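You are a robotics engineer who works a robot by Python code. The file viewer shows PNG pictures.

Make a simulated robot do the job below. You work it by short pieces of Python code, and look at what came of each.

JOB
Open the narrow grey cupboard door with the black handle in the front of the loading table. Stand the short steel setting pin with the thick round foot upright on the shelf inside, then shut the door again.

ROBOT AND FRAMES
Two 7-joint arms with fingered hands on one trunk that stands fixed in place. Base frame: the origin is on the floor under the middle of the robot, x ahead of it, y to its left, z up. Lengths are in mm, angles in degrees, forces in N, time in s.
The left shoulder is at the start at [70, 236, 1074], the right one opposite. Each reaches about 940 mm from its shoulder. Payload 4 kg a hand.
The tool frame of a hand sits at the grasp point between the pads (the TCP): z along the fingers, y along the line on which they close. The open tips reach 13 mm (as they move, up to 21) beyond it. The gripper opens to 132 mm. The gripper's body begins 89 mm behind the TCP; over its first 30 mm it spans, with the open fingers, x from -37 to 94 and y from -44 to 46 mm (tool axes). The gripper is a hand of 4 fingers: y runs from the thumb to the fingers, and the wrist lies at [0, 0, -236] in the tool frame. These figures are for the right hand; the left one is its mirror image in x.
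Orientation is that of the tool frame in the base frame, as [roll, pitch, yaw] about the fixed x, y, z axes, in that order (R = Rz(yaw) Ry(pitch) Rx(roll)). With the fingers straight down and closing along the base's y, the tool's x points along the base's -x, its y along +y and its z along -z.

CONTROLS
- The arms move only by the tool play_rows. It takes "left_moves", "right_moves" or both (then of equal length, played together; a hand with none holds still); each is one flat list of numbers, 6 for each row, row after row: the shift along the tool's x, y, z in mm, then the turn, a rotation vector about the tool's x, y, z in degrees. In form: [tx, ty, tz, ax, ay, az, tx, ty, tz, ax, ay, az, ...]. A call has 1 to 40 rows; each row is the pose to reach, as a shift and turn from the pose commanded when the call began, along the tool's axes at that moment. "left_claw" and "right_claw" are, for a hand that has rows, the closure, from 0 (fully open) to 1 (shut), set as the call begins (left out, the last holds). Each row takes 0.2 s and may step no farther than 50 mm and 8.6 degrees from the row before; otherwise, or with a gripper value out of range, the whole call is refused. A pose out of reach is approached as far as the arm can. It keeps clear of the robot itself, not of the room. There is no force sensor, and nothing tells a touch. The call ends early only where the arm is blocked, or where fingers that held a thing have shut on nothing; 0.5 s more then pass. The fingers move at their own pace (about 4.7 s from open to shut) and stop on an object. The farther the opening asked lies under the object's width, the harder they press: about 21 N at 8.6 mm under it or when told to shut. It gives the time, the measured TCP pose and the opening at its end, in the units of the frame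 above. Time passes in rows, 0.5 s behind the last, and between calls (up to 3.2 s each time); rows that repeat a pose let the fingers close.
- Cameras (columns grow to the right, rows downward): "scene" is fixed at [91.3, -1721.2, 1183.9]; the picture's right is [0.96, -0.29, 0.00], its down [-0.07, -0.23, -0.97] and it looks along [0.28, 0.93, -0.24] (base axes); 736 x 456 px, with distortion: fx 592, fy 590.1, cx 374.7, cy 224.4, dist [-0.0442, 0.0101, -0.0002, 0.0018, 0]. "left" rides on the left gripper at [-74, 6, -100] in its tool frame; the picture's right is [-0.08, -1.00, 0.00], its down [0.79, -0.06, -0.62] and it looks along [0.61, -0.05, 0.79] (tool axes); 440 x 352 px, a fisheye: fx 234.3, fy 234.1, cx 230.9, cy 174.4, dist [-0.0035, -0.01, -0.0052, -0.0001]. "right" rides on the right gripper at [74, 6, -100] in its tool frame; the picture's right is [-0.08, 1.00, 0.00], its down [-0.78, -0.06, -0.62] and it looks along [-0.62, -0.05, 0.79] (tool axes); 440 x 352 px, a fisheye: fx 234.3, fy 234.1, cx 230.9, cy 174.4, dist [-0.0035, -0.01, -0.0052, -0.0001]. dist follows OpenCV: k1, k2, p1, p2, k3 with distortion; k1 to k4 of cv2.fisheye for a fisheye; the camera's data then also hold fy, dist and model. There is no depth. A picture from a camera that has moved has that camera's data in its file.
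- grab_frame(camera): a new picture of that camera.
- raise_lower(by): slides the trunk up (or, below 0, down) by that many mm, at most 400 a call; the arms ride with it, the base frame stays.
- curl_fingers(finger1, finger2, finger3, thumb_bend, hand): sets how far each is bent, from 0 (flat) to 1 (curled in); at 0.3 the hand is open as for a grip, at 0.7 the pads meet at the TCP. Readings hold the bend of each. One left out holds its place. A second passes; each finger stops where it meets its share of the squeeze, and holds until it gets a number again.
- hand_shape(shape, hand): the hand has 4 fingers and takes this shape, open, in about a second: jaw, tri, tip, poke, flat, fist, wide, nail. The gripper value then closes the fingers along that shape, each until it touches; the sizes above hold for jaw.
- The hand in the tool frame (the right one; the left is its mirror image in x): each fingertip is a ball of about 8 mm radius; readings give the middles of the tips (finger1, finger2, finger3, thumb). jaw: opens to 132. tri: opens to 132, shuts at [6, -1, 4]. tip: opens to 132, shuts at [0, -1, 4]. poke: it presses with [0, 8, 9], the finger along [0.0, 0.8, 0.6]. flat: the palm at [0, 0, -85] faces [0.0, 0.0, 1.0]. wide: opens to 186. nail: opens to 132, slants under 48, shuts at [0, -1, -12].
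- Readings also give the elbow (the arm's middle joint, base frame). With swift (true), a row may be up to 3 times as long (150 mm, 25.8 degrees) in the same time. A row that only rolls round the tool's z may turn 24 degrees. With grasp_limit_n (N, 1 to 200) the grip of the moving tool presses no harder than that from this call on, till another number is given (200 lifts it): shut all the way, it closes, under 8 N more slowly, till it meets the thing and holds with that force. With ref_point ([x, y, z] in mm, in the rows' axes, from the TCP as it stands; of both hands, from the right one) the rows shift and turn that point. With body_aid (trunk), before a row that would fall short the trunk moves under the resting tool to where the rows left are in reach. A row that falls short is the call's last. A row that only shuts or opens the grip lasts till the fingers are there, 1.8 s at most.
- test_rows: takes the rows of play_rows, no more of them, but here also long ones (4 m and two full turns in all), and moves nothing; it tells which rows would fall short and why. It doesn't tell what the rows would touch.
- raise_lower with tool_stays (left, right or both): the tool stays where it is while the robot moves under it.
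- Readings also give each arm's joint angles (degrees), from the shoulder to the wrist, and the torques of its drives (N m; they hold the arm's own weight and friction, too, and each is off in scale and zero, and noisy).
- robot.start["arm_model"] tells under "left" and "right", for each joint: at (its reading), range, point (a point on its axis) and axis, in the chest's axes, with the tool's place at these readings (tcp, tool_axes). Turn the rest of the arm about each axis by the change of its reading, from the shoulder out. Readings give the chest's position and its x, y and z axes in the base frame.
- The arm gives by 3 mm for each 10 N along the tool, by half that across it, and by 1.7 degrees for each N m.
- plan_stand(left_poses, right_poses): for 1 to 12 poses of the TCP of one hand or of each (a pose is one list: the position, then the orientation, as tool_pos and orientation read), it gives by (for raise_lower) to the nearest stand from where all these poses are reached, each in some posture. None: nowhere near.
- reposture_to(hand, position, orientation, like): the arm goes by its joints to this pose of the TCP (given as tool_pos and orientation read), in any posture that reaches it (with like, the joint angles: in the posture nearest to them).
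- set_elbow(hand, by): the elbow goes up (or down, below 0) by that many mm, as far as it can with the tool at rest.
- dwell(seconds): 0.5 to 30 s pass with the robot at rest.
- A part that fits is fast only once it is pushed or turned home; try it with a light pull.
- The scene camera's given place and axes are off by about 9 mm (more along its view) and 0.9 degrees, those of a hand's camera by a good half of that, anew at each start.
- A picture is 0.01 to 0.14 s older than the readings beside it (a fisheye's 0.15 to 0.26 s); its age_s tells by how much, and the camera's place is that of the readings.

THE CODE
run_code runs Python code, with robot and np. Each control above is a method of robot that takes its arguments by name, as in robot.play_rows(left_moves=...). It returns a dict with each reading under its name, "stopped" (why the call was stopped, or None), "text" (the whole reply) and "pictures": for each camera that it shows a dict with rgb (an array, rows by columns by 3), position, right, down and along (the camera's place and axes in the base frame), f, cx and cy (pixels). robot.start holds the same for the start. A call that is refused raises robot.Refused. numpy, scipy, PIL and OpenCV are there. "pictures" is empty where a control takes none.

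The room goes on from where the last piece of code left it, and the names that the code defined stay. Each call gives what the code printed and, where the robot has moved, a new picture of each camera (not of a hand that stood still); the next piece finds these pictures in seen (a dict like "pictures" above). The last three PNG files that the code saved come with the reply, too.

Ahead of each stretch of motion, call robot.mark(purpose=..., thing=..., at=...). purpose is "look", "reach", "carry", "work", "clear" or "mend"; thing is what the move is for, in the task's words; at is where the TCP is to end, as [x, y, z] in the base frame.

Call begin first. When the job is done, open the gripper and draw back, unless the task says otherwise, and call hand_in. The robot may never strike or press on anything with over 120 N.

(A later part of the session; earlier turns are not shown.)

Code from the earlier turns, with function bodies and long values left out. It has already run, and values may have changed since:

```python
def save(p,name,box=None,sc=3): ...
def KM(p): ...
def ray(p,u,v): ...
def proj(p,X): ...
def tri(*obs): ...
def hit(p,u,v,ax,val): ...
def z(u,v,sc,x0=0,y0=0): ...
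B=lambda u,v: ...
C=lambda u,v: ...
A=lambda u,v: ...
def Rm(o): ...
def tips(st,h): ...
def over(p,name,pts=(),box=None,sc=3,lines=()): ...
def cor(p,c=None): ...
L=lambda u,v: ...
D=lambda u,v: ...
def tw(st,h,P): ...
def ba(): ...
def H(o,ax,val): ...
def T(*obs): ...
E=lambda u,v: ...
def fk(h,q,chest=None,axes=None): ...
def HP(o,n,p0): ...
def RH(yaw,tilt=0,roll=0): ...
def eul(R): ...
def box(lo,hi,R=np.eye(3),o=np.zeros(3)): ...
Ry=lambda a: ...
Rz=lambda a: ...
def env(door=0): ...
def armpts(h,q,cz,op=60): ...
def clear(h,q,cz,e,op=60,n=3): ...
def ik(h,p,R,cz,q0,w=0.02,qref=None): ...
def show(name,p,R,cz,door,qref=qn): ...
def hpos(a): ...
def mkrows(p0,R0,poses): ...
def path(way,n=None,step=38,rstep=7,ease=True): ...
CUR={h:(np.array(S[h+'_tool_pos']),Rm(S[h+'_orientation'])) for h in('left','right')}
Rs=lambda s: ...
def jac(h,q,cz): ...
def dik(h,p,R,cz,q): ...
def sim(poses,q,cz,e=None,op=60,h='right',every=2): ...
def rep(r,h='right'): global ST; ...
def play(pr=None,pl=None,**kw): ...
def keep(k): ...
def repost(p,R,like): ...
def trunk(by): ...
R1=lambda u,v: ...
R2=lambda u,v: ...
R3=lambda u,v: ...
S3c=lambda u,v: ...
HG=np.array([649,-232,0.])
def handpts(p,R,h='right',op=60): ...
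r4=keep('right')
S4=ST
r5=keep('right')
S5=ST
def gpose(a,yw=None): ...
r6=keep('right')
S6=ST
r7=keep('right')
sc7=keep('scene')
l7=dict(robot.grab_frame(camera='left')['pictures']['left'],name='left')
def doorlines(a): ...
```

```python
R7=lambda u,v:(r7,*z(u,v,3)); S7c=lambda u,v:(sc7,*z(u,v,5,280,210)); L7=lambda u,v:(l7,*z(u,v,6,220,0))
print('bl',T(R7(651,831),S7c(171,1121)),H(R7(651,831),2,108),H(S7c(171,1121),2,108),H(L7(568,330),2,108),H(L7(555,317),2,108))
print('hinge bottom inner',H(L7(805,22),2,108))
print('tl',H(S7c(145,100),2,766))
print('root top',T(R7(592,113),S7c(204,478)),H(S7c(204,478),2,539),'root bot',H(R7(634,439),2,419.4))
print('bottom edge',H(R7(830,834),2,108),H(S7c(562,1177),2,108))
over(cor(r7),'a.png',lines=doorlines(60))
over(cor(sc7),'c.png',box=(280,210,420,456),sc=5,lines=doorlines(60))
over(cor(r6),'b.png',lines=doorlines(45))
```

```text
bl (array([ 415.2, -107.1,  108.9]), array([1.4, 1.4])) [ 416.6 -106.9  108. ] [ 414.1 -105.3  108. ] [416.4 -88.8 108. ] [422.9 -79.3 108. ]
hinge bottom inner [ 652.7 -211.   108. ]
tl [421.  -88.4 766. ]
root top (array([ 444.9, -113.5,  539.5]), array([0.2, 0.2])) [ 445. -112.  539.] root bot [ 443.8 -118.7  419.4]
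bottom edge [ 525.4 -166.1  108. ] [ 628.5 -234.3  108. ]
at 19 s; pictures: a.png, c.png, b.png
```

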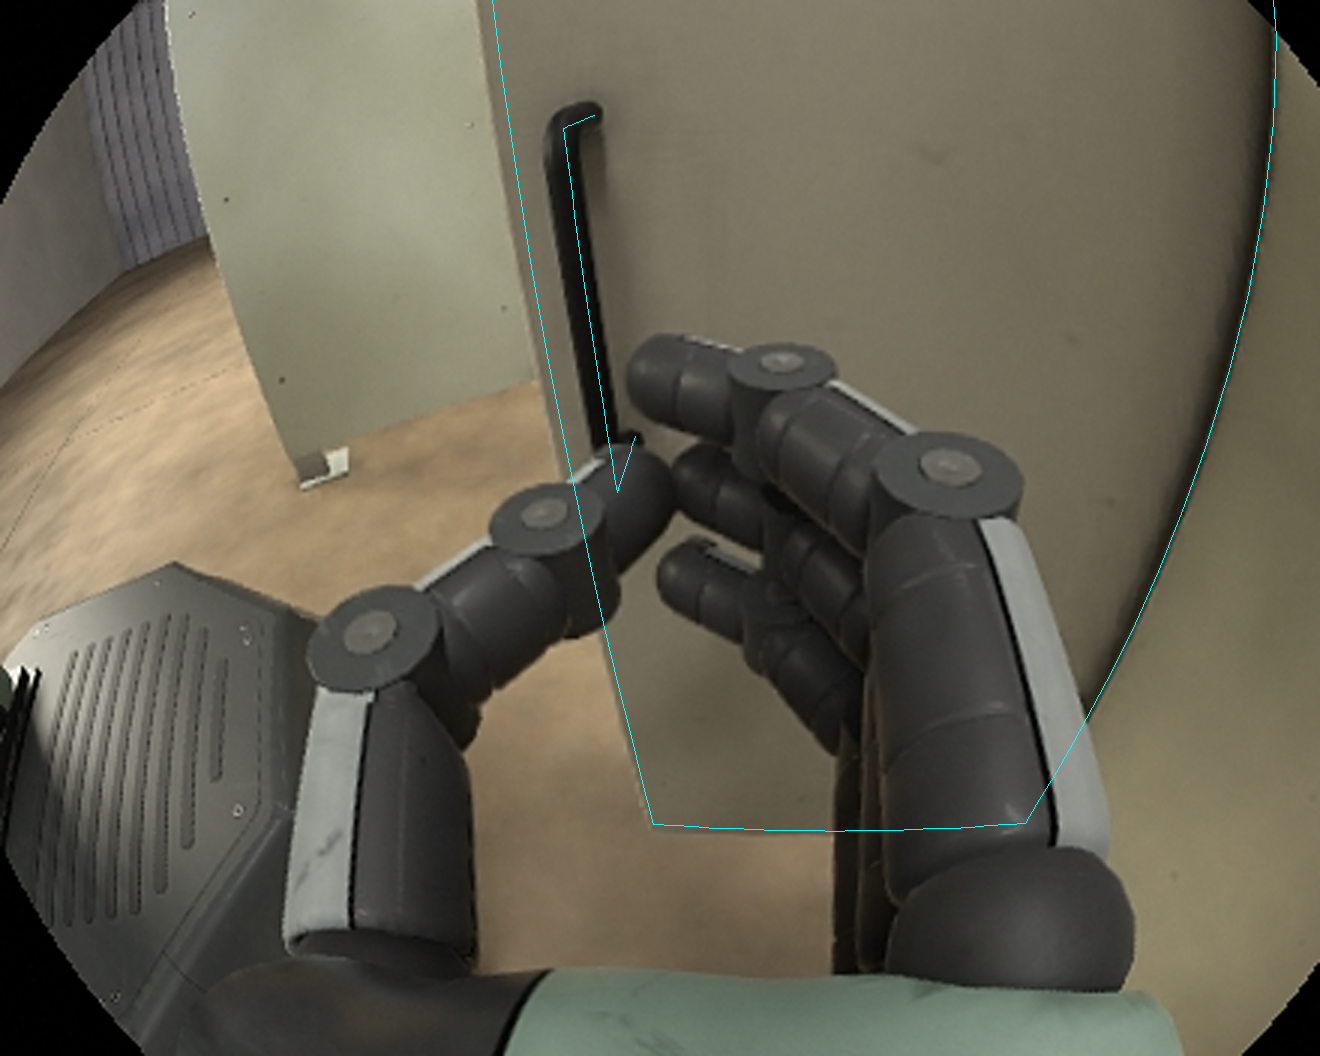

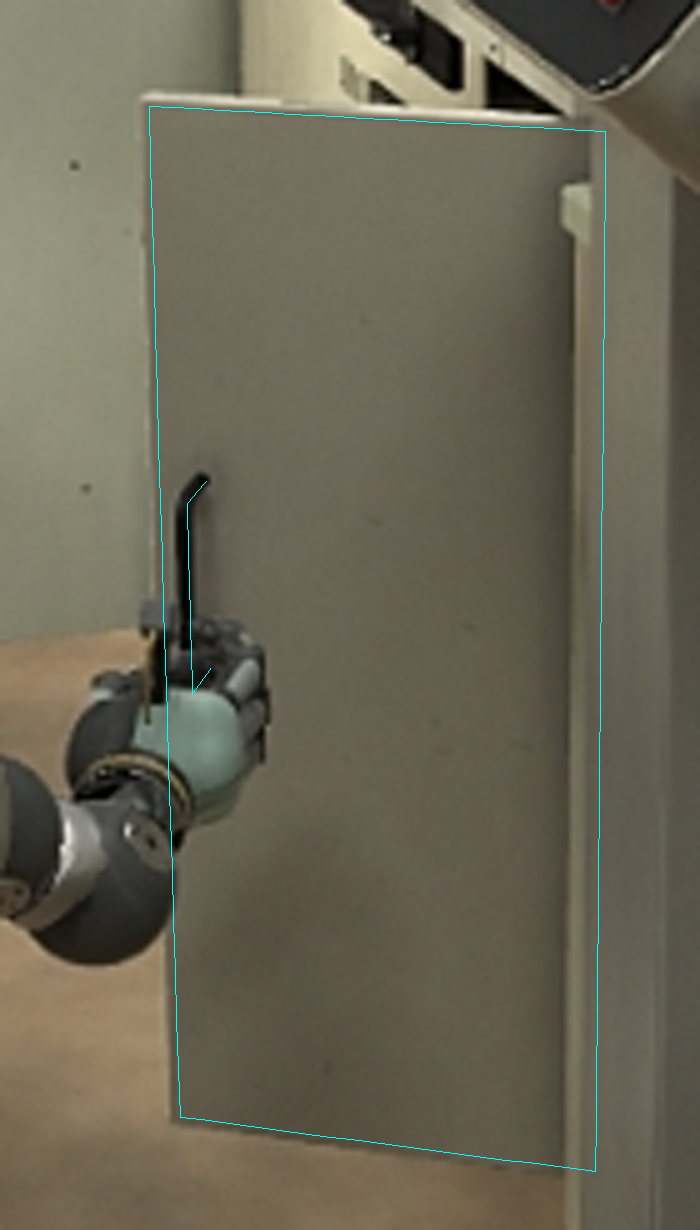

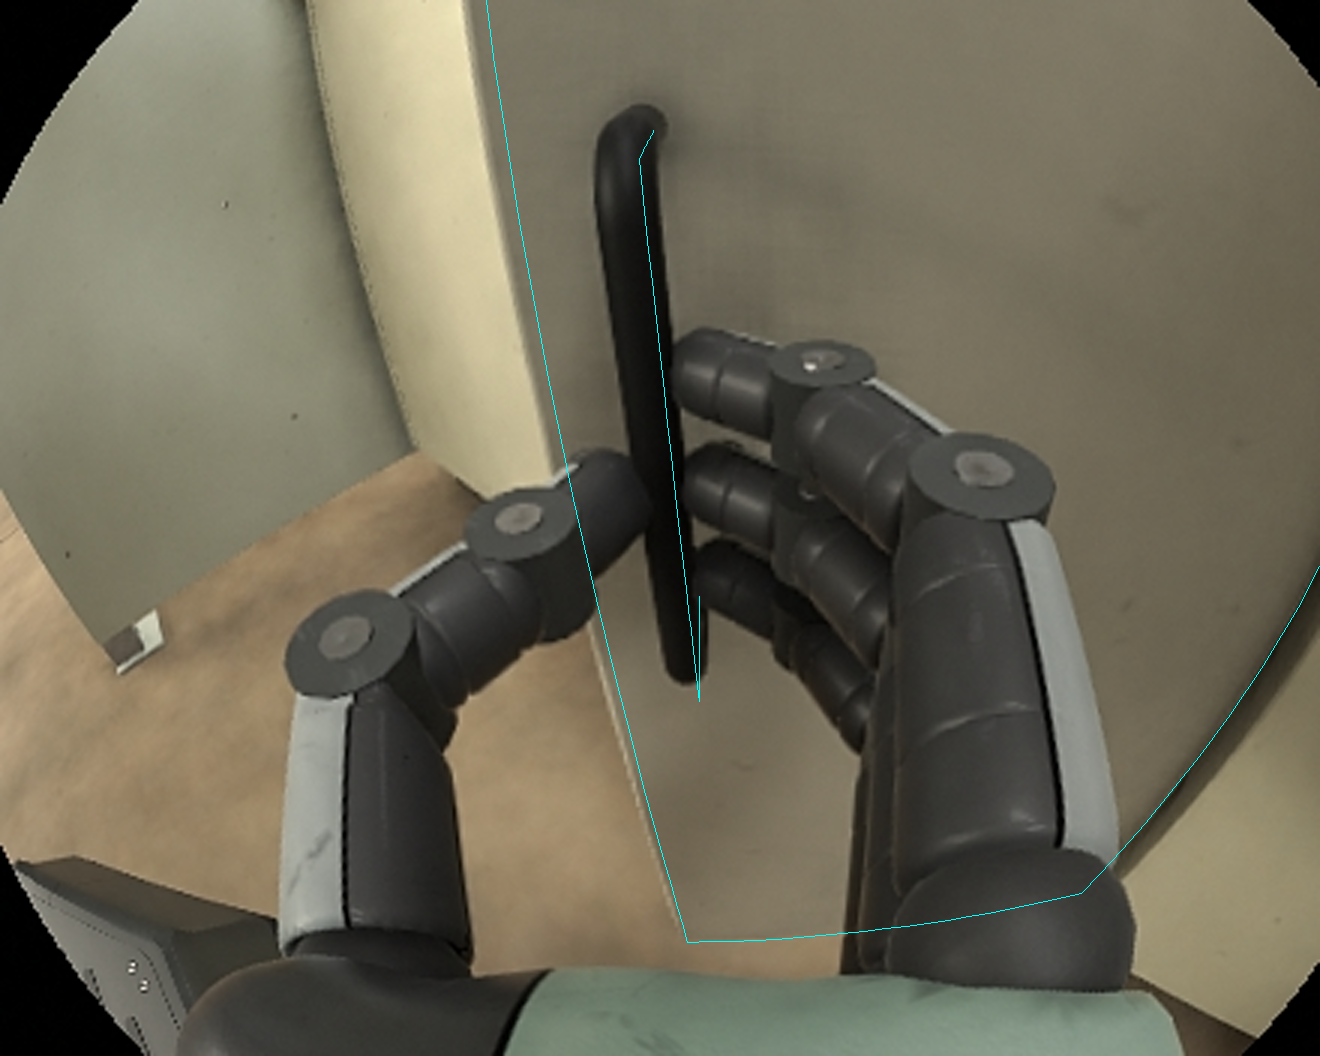

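```python
n7=robot.grab_frame(camera='right')['pictures']['right']
dif=np.abs(n7['rgb'].astype(int)-r7['rgb']).max(2); print('changed px',(dif>40).sum())
HG=np.array([651,-236,0.]); HB=np.array([612,3,479.])
def gpose(a,yw=None,dz=10):
    yw=20+a*52/90 if yw is None else yw
    return hpos(a)+RH(yw)@[0,0,dz],RH(yw)
if (dif>40).sum()<50:
    g=gpose(59.5,58)
    robot.mark(purpose='mend',thing='black handle of the cupboard door (grip anew after the slip)',at=[float(round(v)) for v in g[0]])
    pr=path([CUR['right'],g],n=9); print(g[0])
    r=play(pr,right_claw=.72)
```

```text
changed px 0
[ 430.6 -139.8  479. ]
stopped None t 20.9 pos [431.9, -139.2, 480.0] z [0.533, 0.846, -0.001] x [-0.001, 0.002, 1.0] w 35.4
 q [-11.6, 58.8, -36.7, 109.8, 2.3, 31.4, 124.5] tq [5.41, 10.17, 5.7, 6.97, 1.01, 0.87, 0.02] elb [54.1, -523.9, 665.6] chest [1.7, -1.5, 859.5] left [428.1, 201.2, 845.8]
 tips [[22.1, 26.6, 5.4], [0.1, 27.4, 6.6], [-22.8, 25.9, 5.8], [-0.1, -28.1, 4.5]] [0.59, 0.59, 0.59, 0.59]
at 21 s; pictures: scene, right
```

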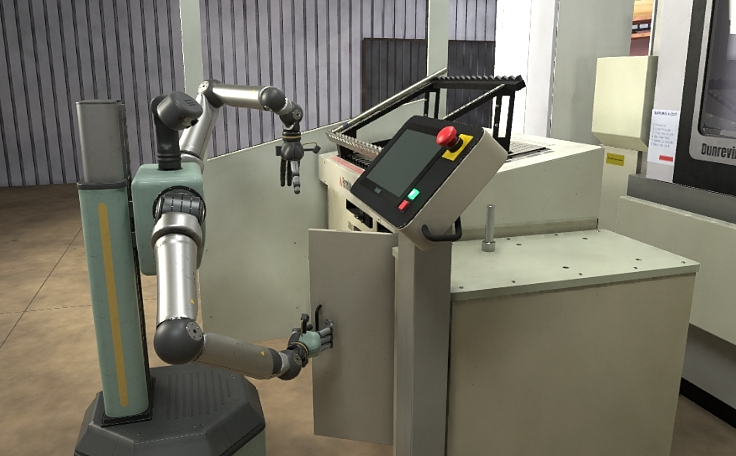

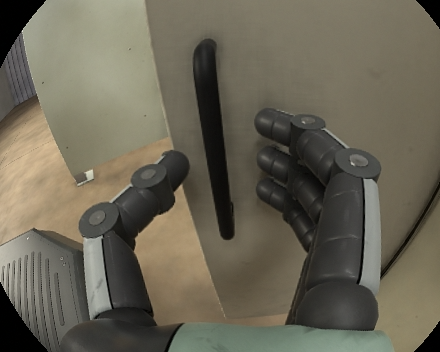

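```python
r8=keep('right'); sc8=keep('scene'); S8=ST
def barfit(p,st,rows):
    c=cor(p); g=p['rgb'].astype(float).mean(2); Rt=Rm(st['right_orientation']); out=[]
    for v in rows:
        row=g[v,185:240]; i=row.argmin(); 
        def edge(s):
            j=i
            while row[j]<75: j+=s
            bg=row[j+2*s]; th=(bg+20)/2; j=j+2*s
            while row[j]>th: j-=s
            return 185+j+s*(th-row[j])/(row[j+s]-row[j])
        a,b=edge(-1),edge(1); o,d1=ray(c,a,v); _,d2=ray(c,b,v)
        a1,a2=np.arctan2(d1[1],d1[0]),np.arctan2(d2[1],d2[0]); out.append((np.degrees((a1+a2)/2),np.degrees(abs(a1-a2))))
    return o,np.median(out,0)
ob={}
for n,p,st in(('r4',r4,S4),('r5',r5,S5),('r6',r6,S6),('r8',r8,S8)):
    o,m=barfit(p,st,range(70,100,3)); ob[n]=(o,m); print(n,o,m.round(2).tolist(),'dist for d=10:',round(5/np.sin(np.radians(m[1]/2)),1))
over(cor(r8),'a.png',tips(S8,'right'),(120,10,340,260),5,lines=doorlines(59.5))
```

```text
r4 [516.  -44.3 553.2] [26.92, 5.1] dist for d=10: 112.4
r5 [516.1 -44.3 553. ] [26.72, 5.21] dist for d=10: 110.1
r6 [ 391.2 -171.2  554.1] [51.57, 5.2] dist for d=10: 110.1
r8 [ 384.7 -229.4  554.4] [65.04, 5.68] dist for d=10: 100.9
at 21 s; pictures: a.png
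```

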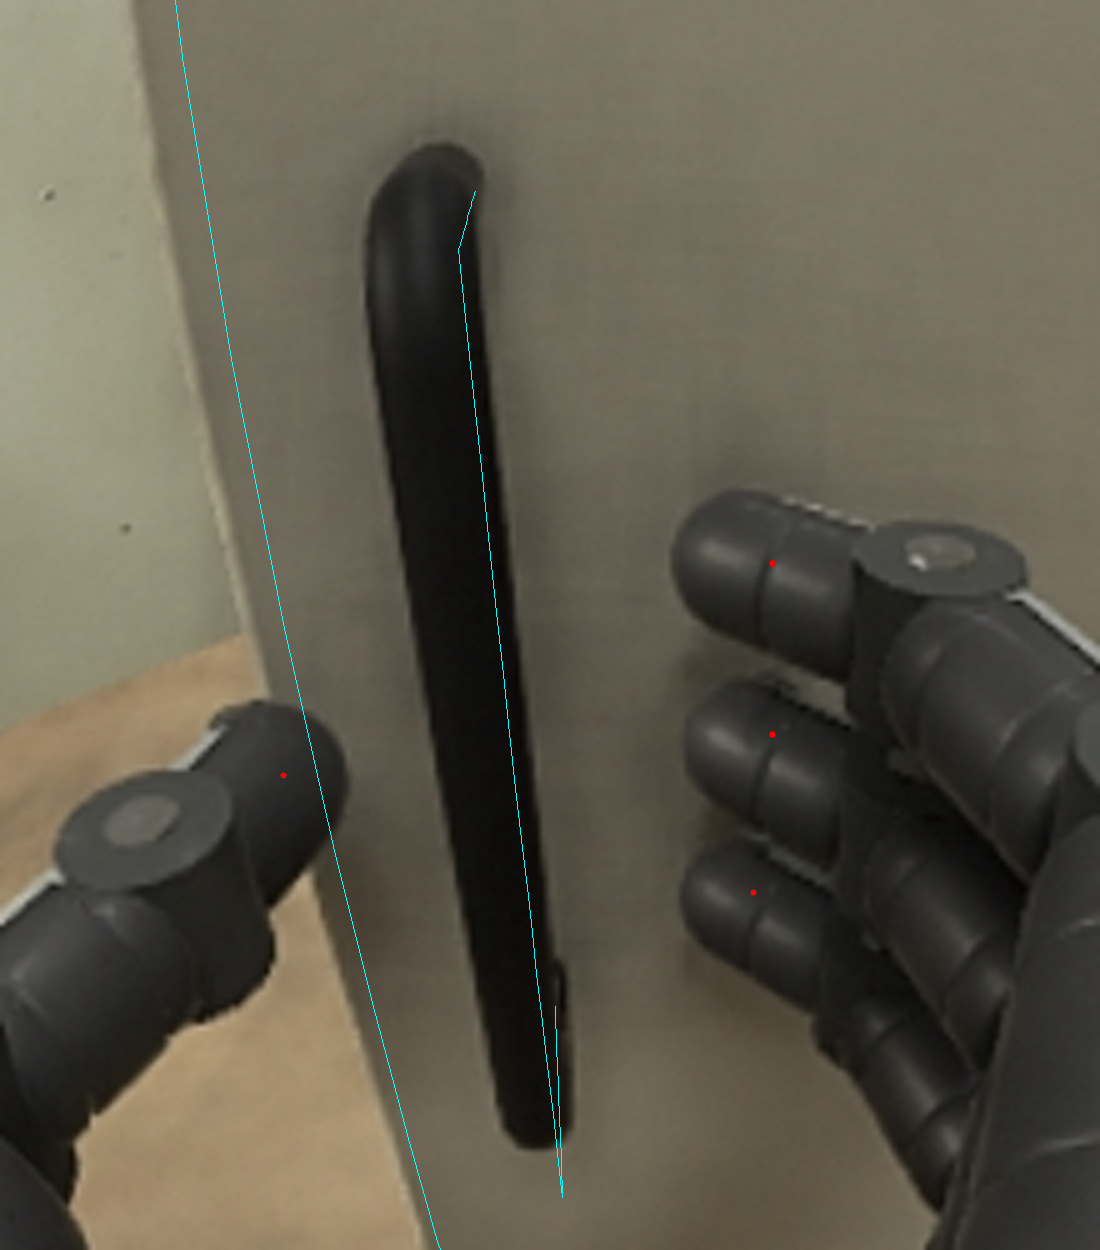

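```python
g=gpose(59.5,58,12)
r=play([g,g],right_claw=1.0)
def lag(): return CUR['right'][1].T@(np.array(ST['right_tool_pos'])-CUR['right'][0])
l0_=lag(); print('lag',l0_)
yw=lambda a:58+(a-59.5)*14/30
robot.mark(purpose='work',thing='cupboard door (pull wider open by its black handle)',at=[float(round(v)) for v in gpose(88,yw(88),12)[0]])
r=play([gpose(a,yw(a),12) for a in(60.5,62.5,64.5,66)]); print('lag',lag()-l0_)
```

```text
stopped None t 21.8 pos [433.9, -136.9, 480.0] z [0.533, 0.846, -0.001] x [-0.002, 0.003, 1.0] w 15.4
 q [-11.4, 58.7, -36.7, 109.8, 2.2, 31.2, 124.5] tq [5.57, 10.85, 5.2, 6.4, 1.07, 0.94, 0.02] elb [56.6, -523.4, 660.5] chest [1.7, -1.5, 859.5] left [428.1, 201.2, 845.8]
 tips [[23.1, 16.8, 4.9], [-0.2, 15.9, 6.1], [-23.2, 15.2, 5.8], [-0.4, -18.2, 5.0]] [0.64, 0.65, 0.65, 0.66]
lag [1.  1.3 2.2]
stopped None t 23.1 pos [425.2, -165.3, 480.0] z [0.492, 0.87, -0.0] x [-0.0, 0.0, 1.0] w 0.0
 q [-12.5, 62.4, -35.2, 107.8, 1.6, 37.4, 126.4] tq [5.91, 10.94, 5.6, 5.73, 0.97, 0.92, 0.01] elb [57.1, -533.5, 678.6] chest [1.6, -1.6, 859.5] left [428.1, 201.1, 845.8]
 tips [[22.8, 2.8, 4.8], [-0.2, 8.2, 5.5], [-22.5, 0.6, 4.3], [-0.2, -5.0, 2.6]] [0.72, 0.69, 0.73, 0.7]
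lag [ 0.   1.7 -2.2]
at 23 s; pictures: scene, right
```

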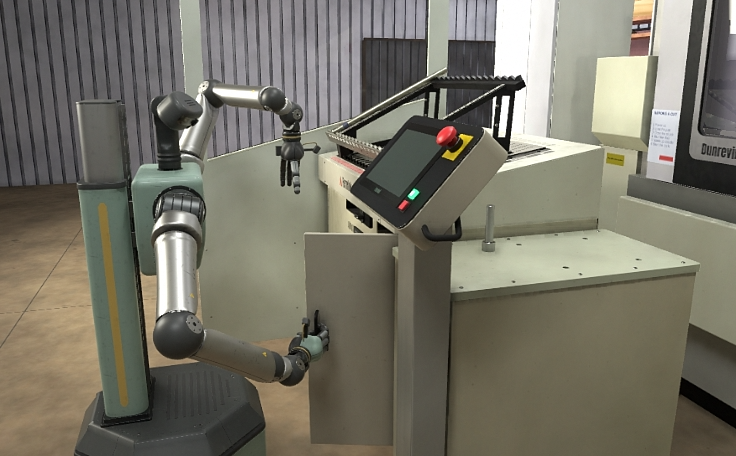

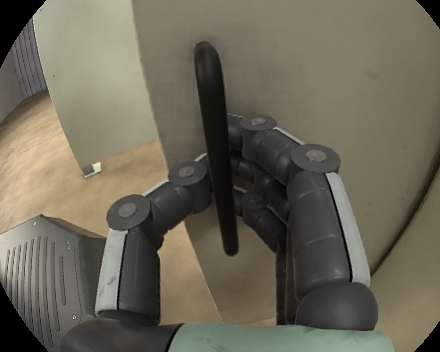

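```python
l1_=lag(); tq0=np.array(ST['right_joint torques']); ang=66
for seq in((67.5,70,72),(73.5,76,78),(80,83,85.5,87)):
    r=play([gpose(a,yw(a),12) for a in seq]); e=lag()-l1_; ang=seq[-1]; dq=np.array(ST['right_joint torques'])-tq0; tq0=np.array(ST['right_joint torques'])
    print('==',ang,'lag',e,'dtq',dq)
    if r['stopped'] or e[2]>2.5 or np.abs(dq[4:6]).max()>1.0: break
```

```text
stopped None t 24.9 pos [418.7, -189.3, 478.9] z [0.451, 0.893, -0.002] x [0.003, 0.001, 1.0] w 0.0
 q [-12.8, 64.9, -34.4, 105.3, 0.6, 43.0, 127.5] tq [5.63, 11.83, 5.75, 5.48, 0.99, 0.81, -0.01] elb [60.6, -541.9, 695.0] chest [1.7, -1.7, 859.5] left [428.1, 201.0, 845.8]
 tips [[22.7, 5.0, 4.3], [-0.4, 7.3, 6.0], [-23.1, 2.1, 4.6], [0.0, -6.7, 2.4]] [0.71, 0.7, 0.72, 0.7]
== 72 lag [-1.1 -1.  -0. ] dtq [-0.3  0.9  0.2 -0.2  0.  -0.1 -0. ]
stopped None t 26.0 pos [413.0, -211.8, 480.2] z [0.404, 0.915, 0.0] x [-0.0, 0.0, 1.0] w 0.0
 q [-12.0, 67.0, -33.9, 102.2, -1.1, 48.9, 128.1] tq [5.57, 12.72, 5.23, 4.6, 0.71, 1.11, 0.0] elb [65.1, -546.9, 705.8] chest [1.7, -1.8, 859.5] left [428.1, 201.0, 845.8]
 tips [[23.2, -4.3, 1.5], [-0.5, 9.2, 6.6], [-22.7, -5.1, 0.4], [0.1, -1.2, 1.6]] [0.76, 0.68, 0.76, 0.72]
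== 78 lag [ 0.2 -4.4  1.1] dtq [-0.1  0.9 -0.5 -0.9 -0.3  0.3  0. ]
stopped None t 27.3 pos [416.1, -250.1, 480.4] z [0.327, 0.945, 0.001] x [0.0, -0.002, 1.0] w 0.0
 q [-8.0, 69.0, -34.8, 95.7, -6.0, 58.3, 127.8] tq [6.09, 14.31, 5.09, 3.88, 0.48, 1.25, -0.01] elb [78.0, -548.9, 714.8] chest [1.9, -1.8, 859.5] left [428.2, 200.9, 845.8]
 tips [[23.2, -4.3, 1.5], [-0.5, 9.2, 6.6], [-22.7, -5.1, 0.4], [-0.3, -0.2, 0.1]] [0.75, 0.68, 0.76, 0.74]
== 87 lag [ 0.4 -1.5  1.5] dtq [ 0.5  1.6 -0.1 -0.7 -0.2  0.1 -0. ]
at 27 s; pictures: scene, right
```

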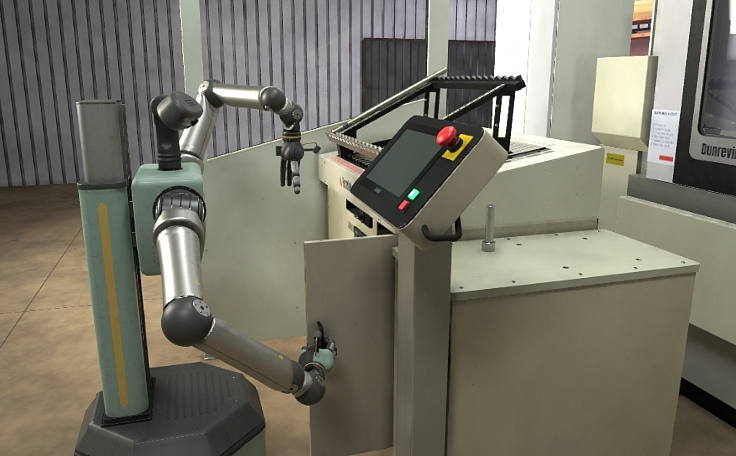

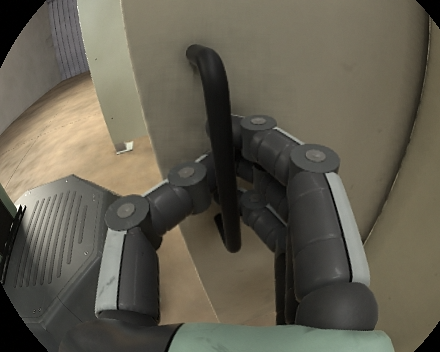

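```python
r9=keep('right'); sc9=keep('scene'); S9=ST
over(cor(r9),'a.png',lines=doorlines(87))
over(cor(sc9),'c.png',box=(280,210,420,456),sc=4,lines=doorlines(87))
PIN=np.array([860.3,-347.6,740.])
_env=env
def env(door=0):
    e=_env(None); e['side']=box([622,-625,0],[1315,-246,741])
    e['door']=box([-4,0,100],[14,268,768],Rz(door),HG); e['handle']=box([-44,233,413],[-4,245,545],Rz(door),HG)
    e['console']=box([0,-790,-80],[248,-383,2],Ry(-48.5),[456,0,929])
    return e
p0,R0=CUR['right']; back=(p0+R0@[0,0,-60]+[0,0,10],RH(62))
q=sim(path([CUR['right'],back]),ST['right_joint angles'],860)
for up in (280,):
    b2=(back[0]+[0,0,up],back[1])
    pr=path([b2,([500,-310,812],RH(25)),([620,-315,822],RH(-2)),([780,-336,820],RH(-8)),([860,-347,820],RH(-8))])
    sim(pr,q,860+up,env(87),58,every=1)
```

```text
0 [ 400.3 -307.9  772.2] [-32.2  72.7 -19.3  98.9  14.8  56.2 138.7] 0.0 [  37.1 -564.3 1028.9] [(47, 'door', 'hand'), (107, 'console', 'hand')]
1 [ 411.9 -308.2  778.6] [-35.6  72.2 -16.5 101.6  18.4  51.  140.5] 0.0 [  30.  -563.6 1029.4] [(44, 'door', 'hand'), (100, 'console', 'hand')]
2 [ 429.  -308.6  787.5] [-38.7  71.1 -13.8 105.3  22.1  43.4 141.7] 0.0 [  21.3 -561.8 1027.9] [(43, 'door', 'hand'), (88, 'console', 'hand')]
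3 [ 447.3 -309.   795.8] [-39.8  69.4 -12.3 108.8  24.3  35.4 141.6] 0.0 [  13.7 -558.5 1022.1] [(44, 'door', 'hand'), (73, 'console', 'hand')]
4 [ 467.3 -309.4  803.3] [-38.8  66.9 -12.  112.   25.3  27.3 140.3] 0.0 [   7.1 -552.6 1010.3] [(46, 'door', 'hand'), (59, 'console', 'hand')]
5 [ 489.5 -309.8  809.7] [-35.8  63.4 -12.9 114.4  25.4  19.1 138. ] 0.1 [   2.7 -543.2  991.2] [(45, 'console', 'hand'), (48, 'door', 'hand')]
6 [ 514.5 -310.2  814.6] [-31.   58.9 -14.6 115.9  25.2  10.9 134.8] 0.1 [   2.6 -528.9  964.9] [(34, 'console', 'hand'), (51, 'door', 'hand')]
7 [ 542.3 -310.8  818.2] [-25.   53.3 -16.8 116.1  25.2   3.  130.7] 0.0 [   8.8 -508.8  933. ] [(29, 'console', 'hand'), (52, 'door', 'hand')]
8 [ 572.7 -311.9  820.5] [-18.5  47.  -19.2 114.9  26.1  -4.1 125.8] 0.0 [  22.9 -482.5  898.9] [(29, 'console', 'hand'), (53, 'door', 'hand')]
9 [ 605.2 -313.8  821.7] [-11.7  40.  -21.4 112.   28.3  -9.9 120.1] 0.0 [  45.3 -450.3  866.7] [(34, 'beam', 'hand'), (38, 'top', 'hand')]
10 [ 639.5 -316.9  822.1] [ -5.4  35.5 -22.6 107.4  28.7 -12.5 117.5] 0.0 [  73.9 -427.4  848.9] [(27, 'beam', 'hand'), (31, 'top', 'hand')]
11 [ 675.2 -321.1  821.8] [  0.6  32.8 -23.2 101.5  27.1 -13.1 117.5] 0.0 [ 104.4 -413.6  842. ] [(29, 'beam', 'hand'), (29, 'top', 'hand')]
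12 [ 711.9 -326.1  821.2] [  6.6  30.1 -23.8  94.9  25.6 -12.9 117.6] 0.0 [ 136.3 -399.   838.8] [(23, 'side', 'hand'), (34, 'beam', 'hand')]
13 [ 748.8 -331.5  820.4] [ 12.7  27.3 -24.3  87.4  24.4 -12.  117.6] 0.0 [ 169.5 -383.4  839.6] [(15, 'side', 'hand'), (36, 'beam', 'hand')]
14 [ 785.7 -336.8  820. ] [ 18.9  24.4 -24.8  79.   23.2 -10.4 117.8] 0.0 [ 203.3 -367.4  845.1] [(14, 'side', 'hand'), (37, 'door', 'wrist')]
15 [ 822.1 -341.9  819.9] [ 25.2  22.1 -25.1  69.7  20.9  -7.4 118.7] 0.0 [ 236.9 -354.2  856.5] [(14, 'side', 'hand'), (40, 'beam', 'hand')]
16 [ 847.4 -345.3  819.9] [ 29.9  20.3 -25.4  62.3  19.4  -4.8 119.3] 0.0 [ 261.5 -343.5  867.8] [(14, 'side', 'hand'), (38, 'beam', 'hand')]
17 [ 860. -347.  820.] [ 32.4  19.3 -25.5  58.1  18.7  -3.2 119.5] 0.0 [ 274.3 -337.6  874.8] [(15, 'side', 'hand'), (38, 'beam', 'wrist')]
at 27 s; pictures: a.png, c.png
```

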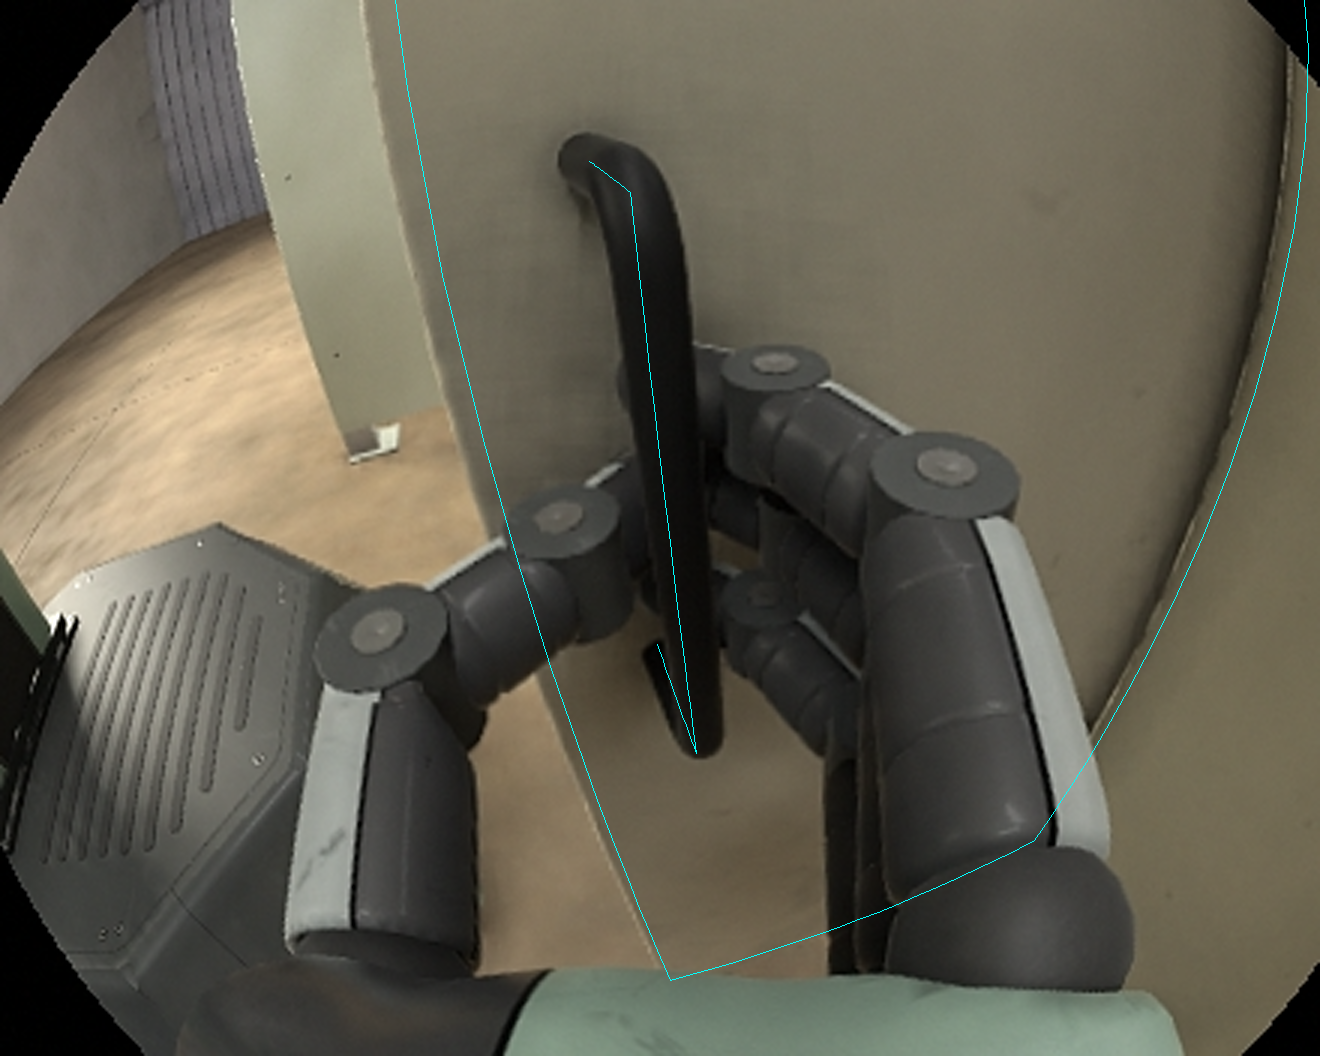

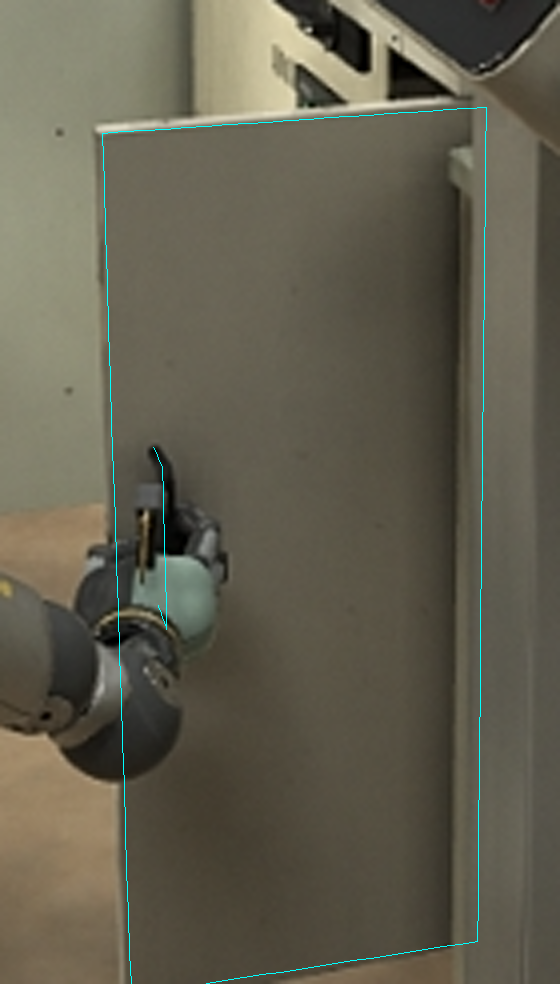

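```python
robot.mark(purpose='clear',thing='black handle of the cupboard door',at=[float(round(v)) for v in back[0]])
r=play([CUR['right']],right_claw=.8)
if r['right_gripper_width']>17:
    r=play(path([CUR['right'],back],n=5),right_claw=.57)
    if not r['stopped']:
        robot.mark(purpose='reach',thing='steel setting pin',at=[857,-347,826])
        r=trunk(285)
```

```text
stopped None t 28.4 pos [415.2, -250.6, 480.3] z [0.331, 0.944, 0.002] x [0.002, -0.003, 1.0] w 26.0
 q [-8.1, 69.0, -34.8, 95.8, -5.9, 58.2, 127.9] tq [6.41, 14.46, 6.52, 3.82, 0.94, 0.88, 0.04] elb [78.0, -548.9, 714.8] chest [1.7, -1.8, 859.5] left [428.1, 200.9, 845.9]
 tips [[23.3, 21.5, 4.5], [-0.2, 20.9, 5.9], [-22.7, 21.2, 6.1], [0.3, -23.5, 3.1]] [0.62, 0.62, 0.62, 0.62]
stopped None t 29.8 pos [395.4, -305.1, 490.3] z [0.466, 0.885, -0.003] x [0.001, 0.003, 1.0] w 56.1
 q [-28.7, 74.3, -23.5, 98.2, 15.4, 57.8, 139.0] tq [4.83, 13.5, 5.61, 2.65, 1.19, 0.84, -0.03] elb [44.6, -564.9, 752.8] chest [0.9, -0.6, 858.0] left [428.1, 200.9, 845.9]
 tips [[22.2, 35.8, 5.6], [0.3, 36.5, 5.0], [-23.0, 35.9, 5.2], [0.1, -37.6, 3.7]] [0.53, 0.53, 0.53, 0.53]
stopped None t 33.8 pos [396.1, -307.3, 773.1] z [0.474, 0.88, -0.001] x [0.002, 0.001, 1.0] w 56.1
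 q [-28.9, 74.0, -23.4, 98.0, 15.6, 57.7, 139.1] tq [3.69, 14.56, 6.12, 3.47, 1.24, 0.66, 0.04] elb [41.8, -567.5, 1039.1] chest [2.5, -1.9, 1144.2] left [428.7, 200.1, 1130.1]
 tips [[22.2, 35.8, 5.6], [0.3, 36.5, 5.0], [-23.0, 35.9, 5.2], [0.1, -37.6, 3.7]] [0.53, 0.53, 0.53, 0.53]
at 34 s; pictures: scene, right, left
```

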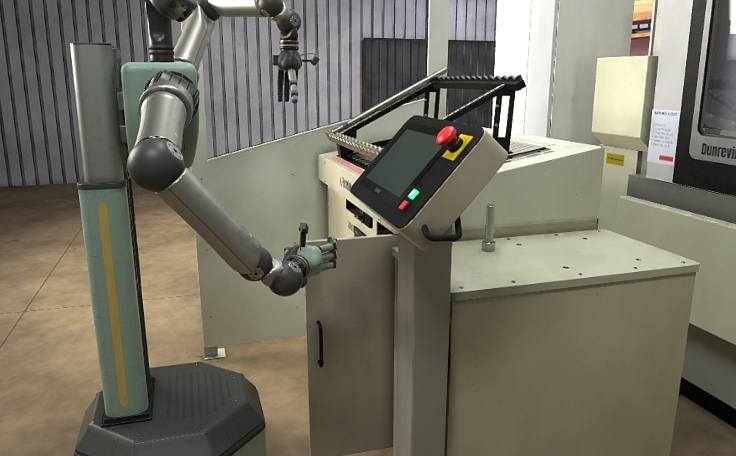

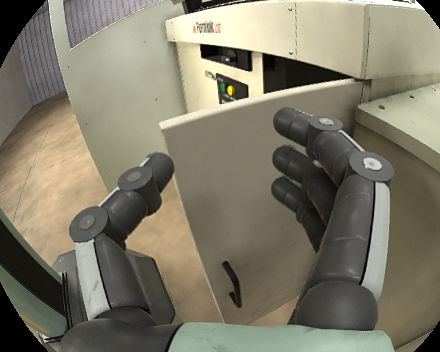

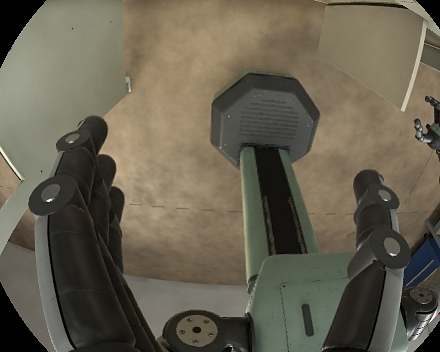

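```python
r10=keep('right'); sc10=keep('scene'); l10=keep('left'); S10=ST
def boxlines(lo,hi,R=np.eye(3),o=np.zeros(3)):
    import itertools
    c={k:np.array(o)+R@np.array([(lo,hi)[k[i]][i] for i in range(3)],float) for k in itertools.product((0,1),repeat=3)}
    return [(c[a],c[b]) for a in c for b in c if a<b and sum(x!=y for x,y in zip(a,b))==1]
cl=boxlines([0,-790,-80],[248,-383,2],Ry(-48.5),[456,0,929])
over(cor(sc10),'a.png',box=(290,90,560,300),sc=4,lines=cl+doorlines(87))
over(cor(r10),'b.png',lines=doorlines(87)+boxlines([631,-236,768],[1300,720,878])+boxlines([622,-625,720],[1315,-246,741]))
CUR['right']=(np.array([396,-307,774.]),RH(61.8))
pr=path([CUR['right'],([500,-307,815],RH(24)),([620,-317,830],RH(-3)),([775,-335,828],RH(-8))],step=36)
sim(pr,ST['right_joint angles'],1144,env(87),58,every=2)
print(robot.test_rows(right_moves=mkrows(*CUR['right'],pr+[([860,-347,826],RH(-8))]))['text'])
```

```text
0 [ 401.4 -306.8  776.8] [-30.7  73.7 -22.1  99.1  17.6  55.6 140.2] 0.0 [  41.7 -565.6 1035.6] [(46, 'door', 'hand'), (103, 'console', 'hand')]
2 [ 428.4 -305.8  790.4] [-36.9  72.4 -17.5 105.5  25.1  42.5 142.6] 0.0 [  27.8 -563.8 1035. ] [(42, 'door', 'hand'), (87, 'console', 'hand')]
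4 [ 465.  -305.7  805.2] [-37.2  68.4 -15.9 112.1  28.4  26.5 140.7] 0.0 [  14.2 -555.4 1017.9] [(45, 'door', 'hand'), (60, 'console', 'hand')]
6 [ 511.5 -307.7  817.5] [-30.2  60.4 -17.6 116.2  28.2  10.3 135.1] 0.1 [   8.  -533.1  974. ] [(34, 'console', 'hand'), (51, 'door', 'hand')]
8 [ 569.6 -312.1  826.2] [-18.2  48.7 -21.1 115.5  28.6  -4.7 126.5] 0.0 [  25.8 -489.3  909.5] [(25, 'console', 'hand'), (58, 'door', 'hand')]
10 [ 635.  -318.6  830.5] [ -5.4  36.9 -24.1 108.6  31.1 -13.8 117.7] 0.1 [  74.  -433.9  857.3] [(30, 'beam', 'hand'), (33, 'top', 'hand')]
12 [ 703.4 -326.4  830.5] [  5.9  31.9 -25.1  97.1  27.5 -14.4 118.2] 0.0 [ 131.7 -407.9  846.8] [(34, 'beam', 'hand'), (34, 'top', 'hand')]
14 [ 762.7 -333.5  828.5] [ 15.6  27.2 -26.   84.9  25.2 -12.7 118.5] 0.0 [ 184.1 -382.1  848.1] [(23, 'side', 'hand'), (36, 'beam', 'hand')]
15 [ 775. -335.  828.] [ 17.6  26.2 -26.2  82.   24.8 -12.1 118.5] 0.0 [ 195.3 -376.4  849.8] [(22, 'side', 'hand'), (37, 'beam', 'hand')]
every row is in reach
right fingertips at the last pose, as now bent (base frame): [[860.0, -383.0, 850.0], [860.0, -383.0, 827.0], [860.0, -383.0, 804.0], [868.0, -309.0, 827.0]]
at 34 s; pictures: scene, a.png, b.png
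```

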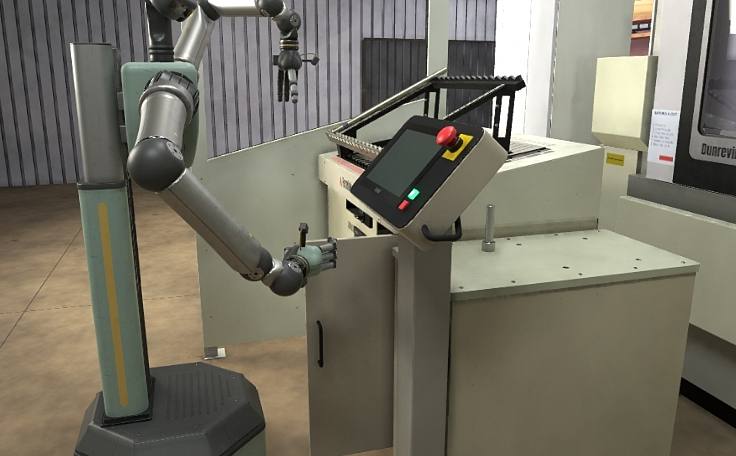

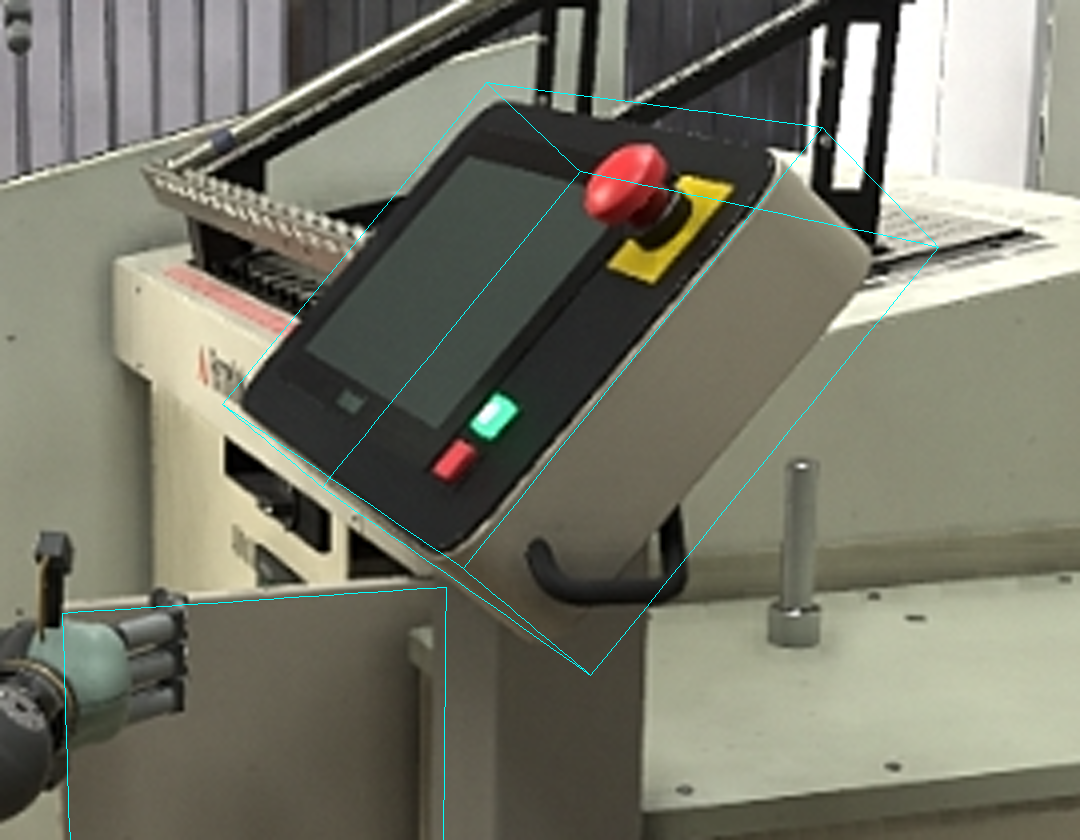

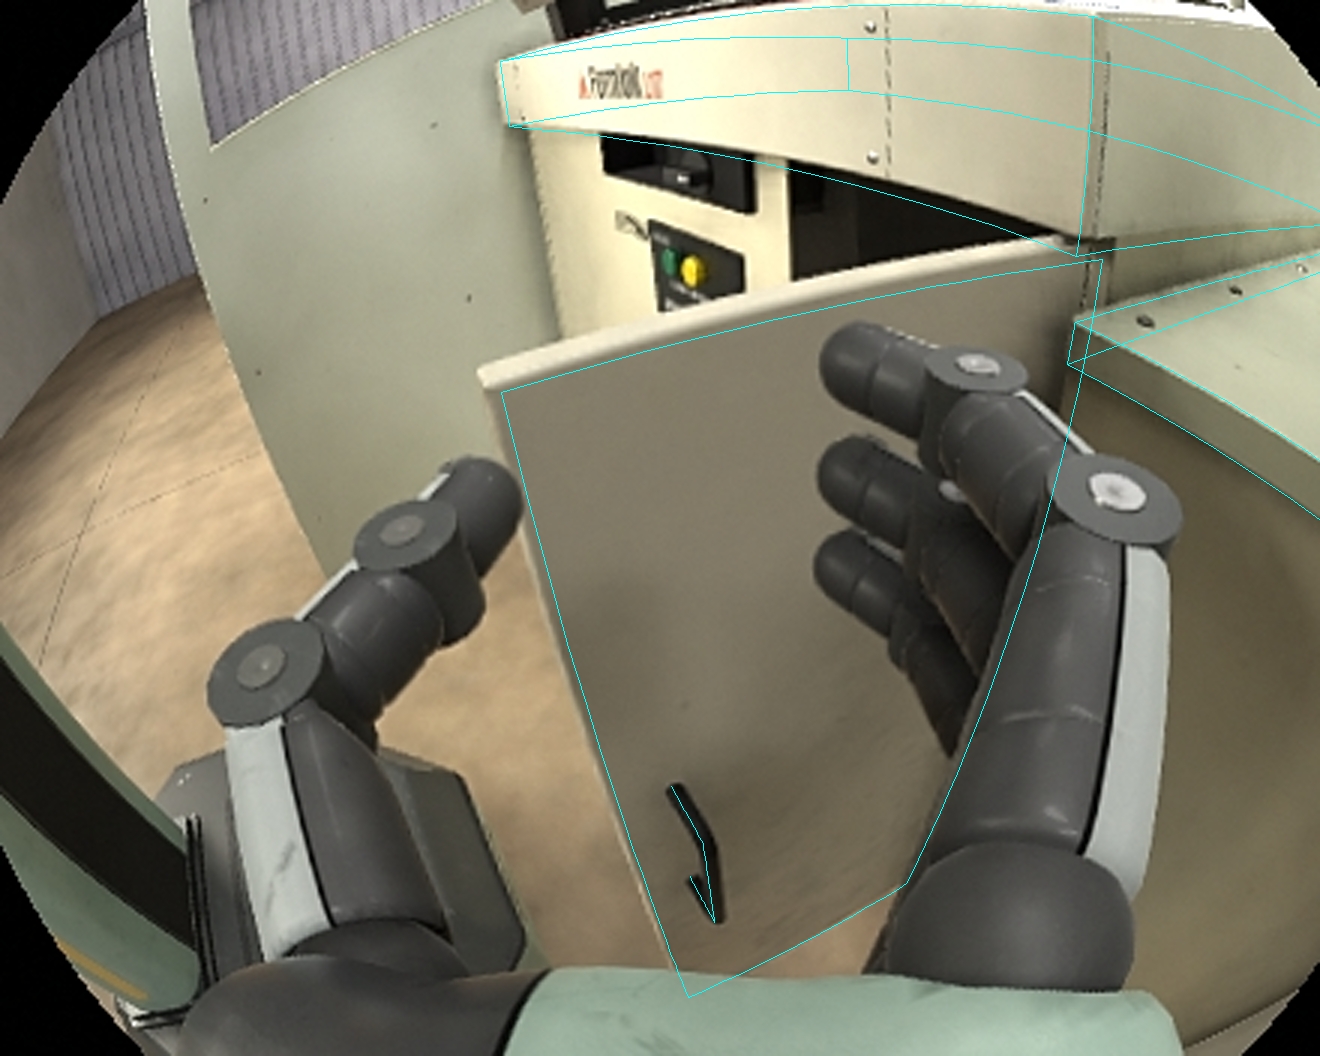

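```python
r=play(pr)
```

```text
stopped None t 37.9 pos [774.1, -335.2, 829.3] z [0.991, -0.136, 0.005] x [-0.005, -0.0, 1.0] w 55.8
 q [17.3, 26.4, -26.0, 82.8, 24.9, -12.2, 118.5] tq [15.27, 5.55, 5.1, 8.49, 0.83, 1.07, 0.03] elb [191.4, -378.6, 848.7] chest [3.9, 0.7, 1143.0] left [429.2, 201.9, 1130.0]
 tips [[22.2, 35.8, 5.6], [0.3, 36.5, 5.0], [-23.0, 35.9, 5.2], [0.1, -37.6, 3.7]] [0.53, 0.53, 0.53, 0.53]
at 38 s; pictures: scene, right
```

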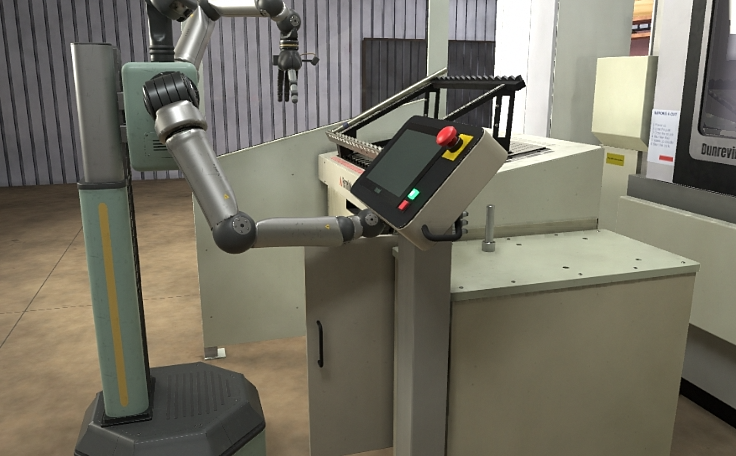

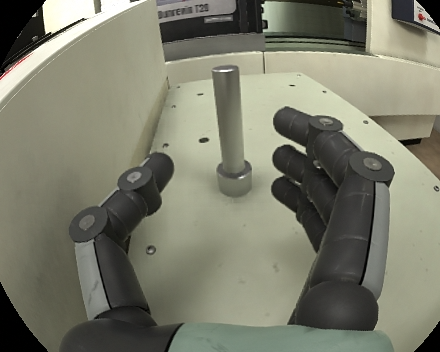

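```python
r11=keep('right'); sc11=keep('scene'); S11=ST
def ring(c,r,n=16):
    a=np.linspace(0,2*np.pi,n+1); Q=np.array(c)+r*np.stack([np.cos(a),np.sin(a),0*a],1); return list(zip(Q[:-1],Q[1:]))
def pinlines(b): return ring(b,17.5)+ring(b+[0,0,22],17.5)+ring(b+[0,0,122],10.5)
over(cor(r11),'a.png',tips(S11,'right'),(140,50,320,220),6,lines=pinlines(PIN))
over(cor(sc11),'b.png',tips(S11,'right'),(445,195,515,260),14,lines=pinlines(PIN))
```

```text
at 38 s; pictures: a.png, b.png
```

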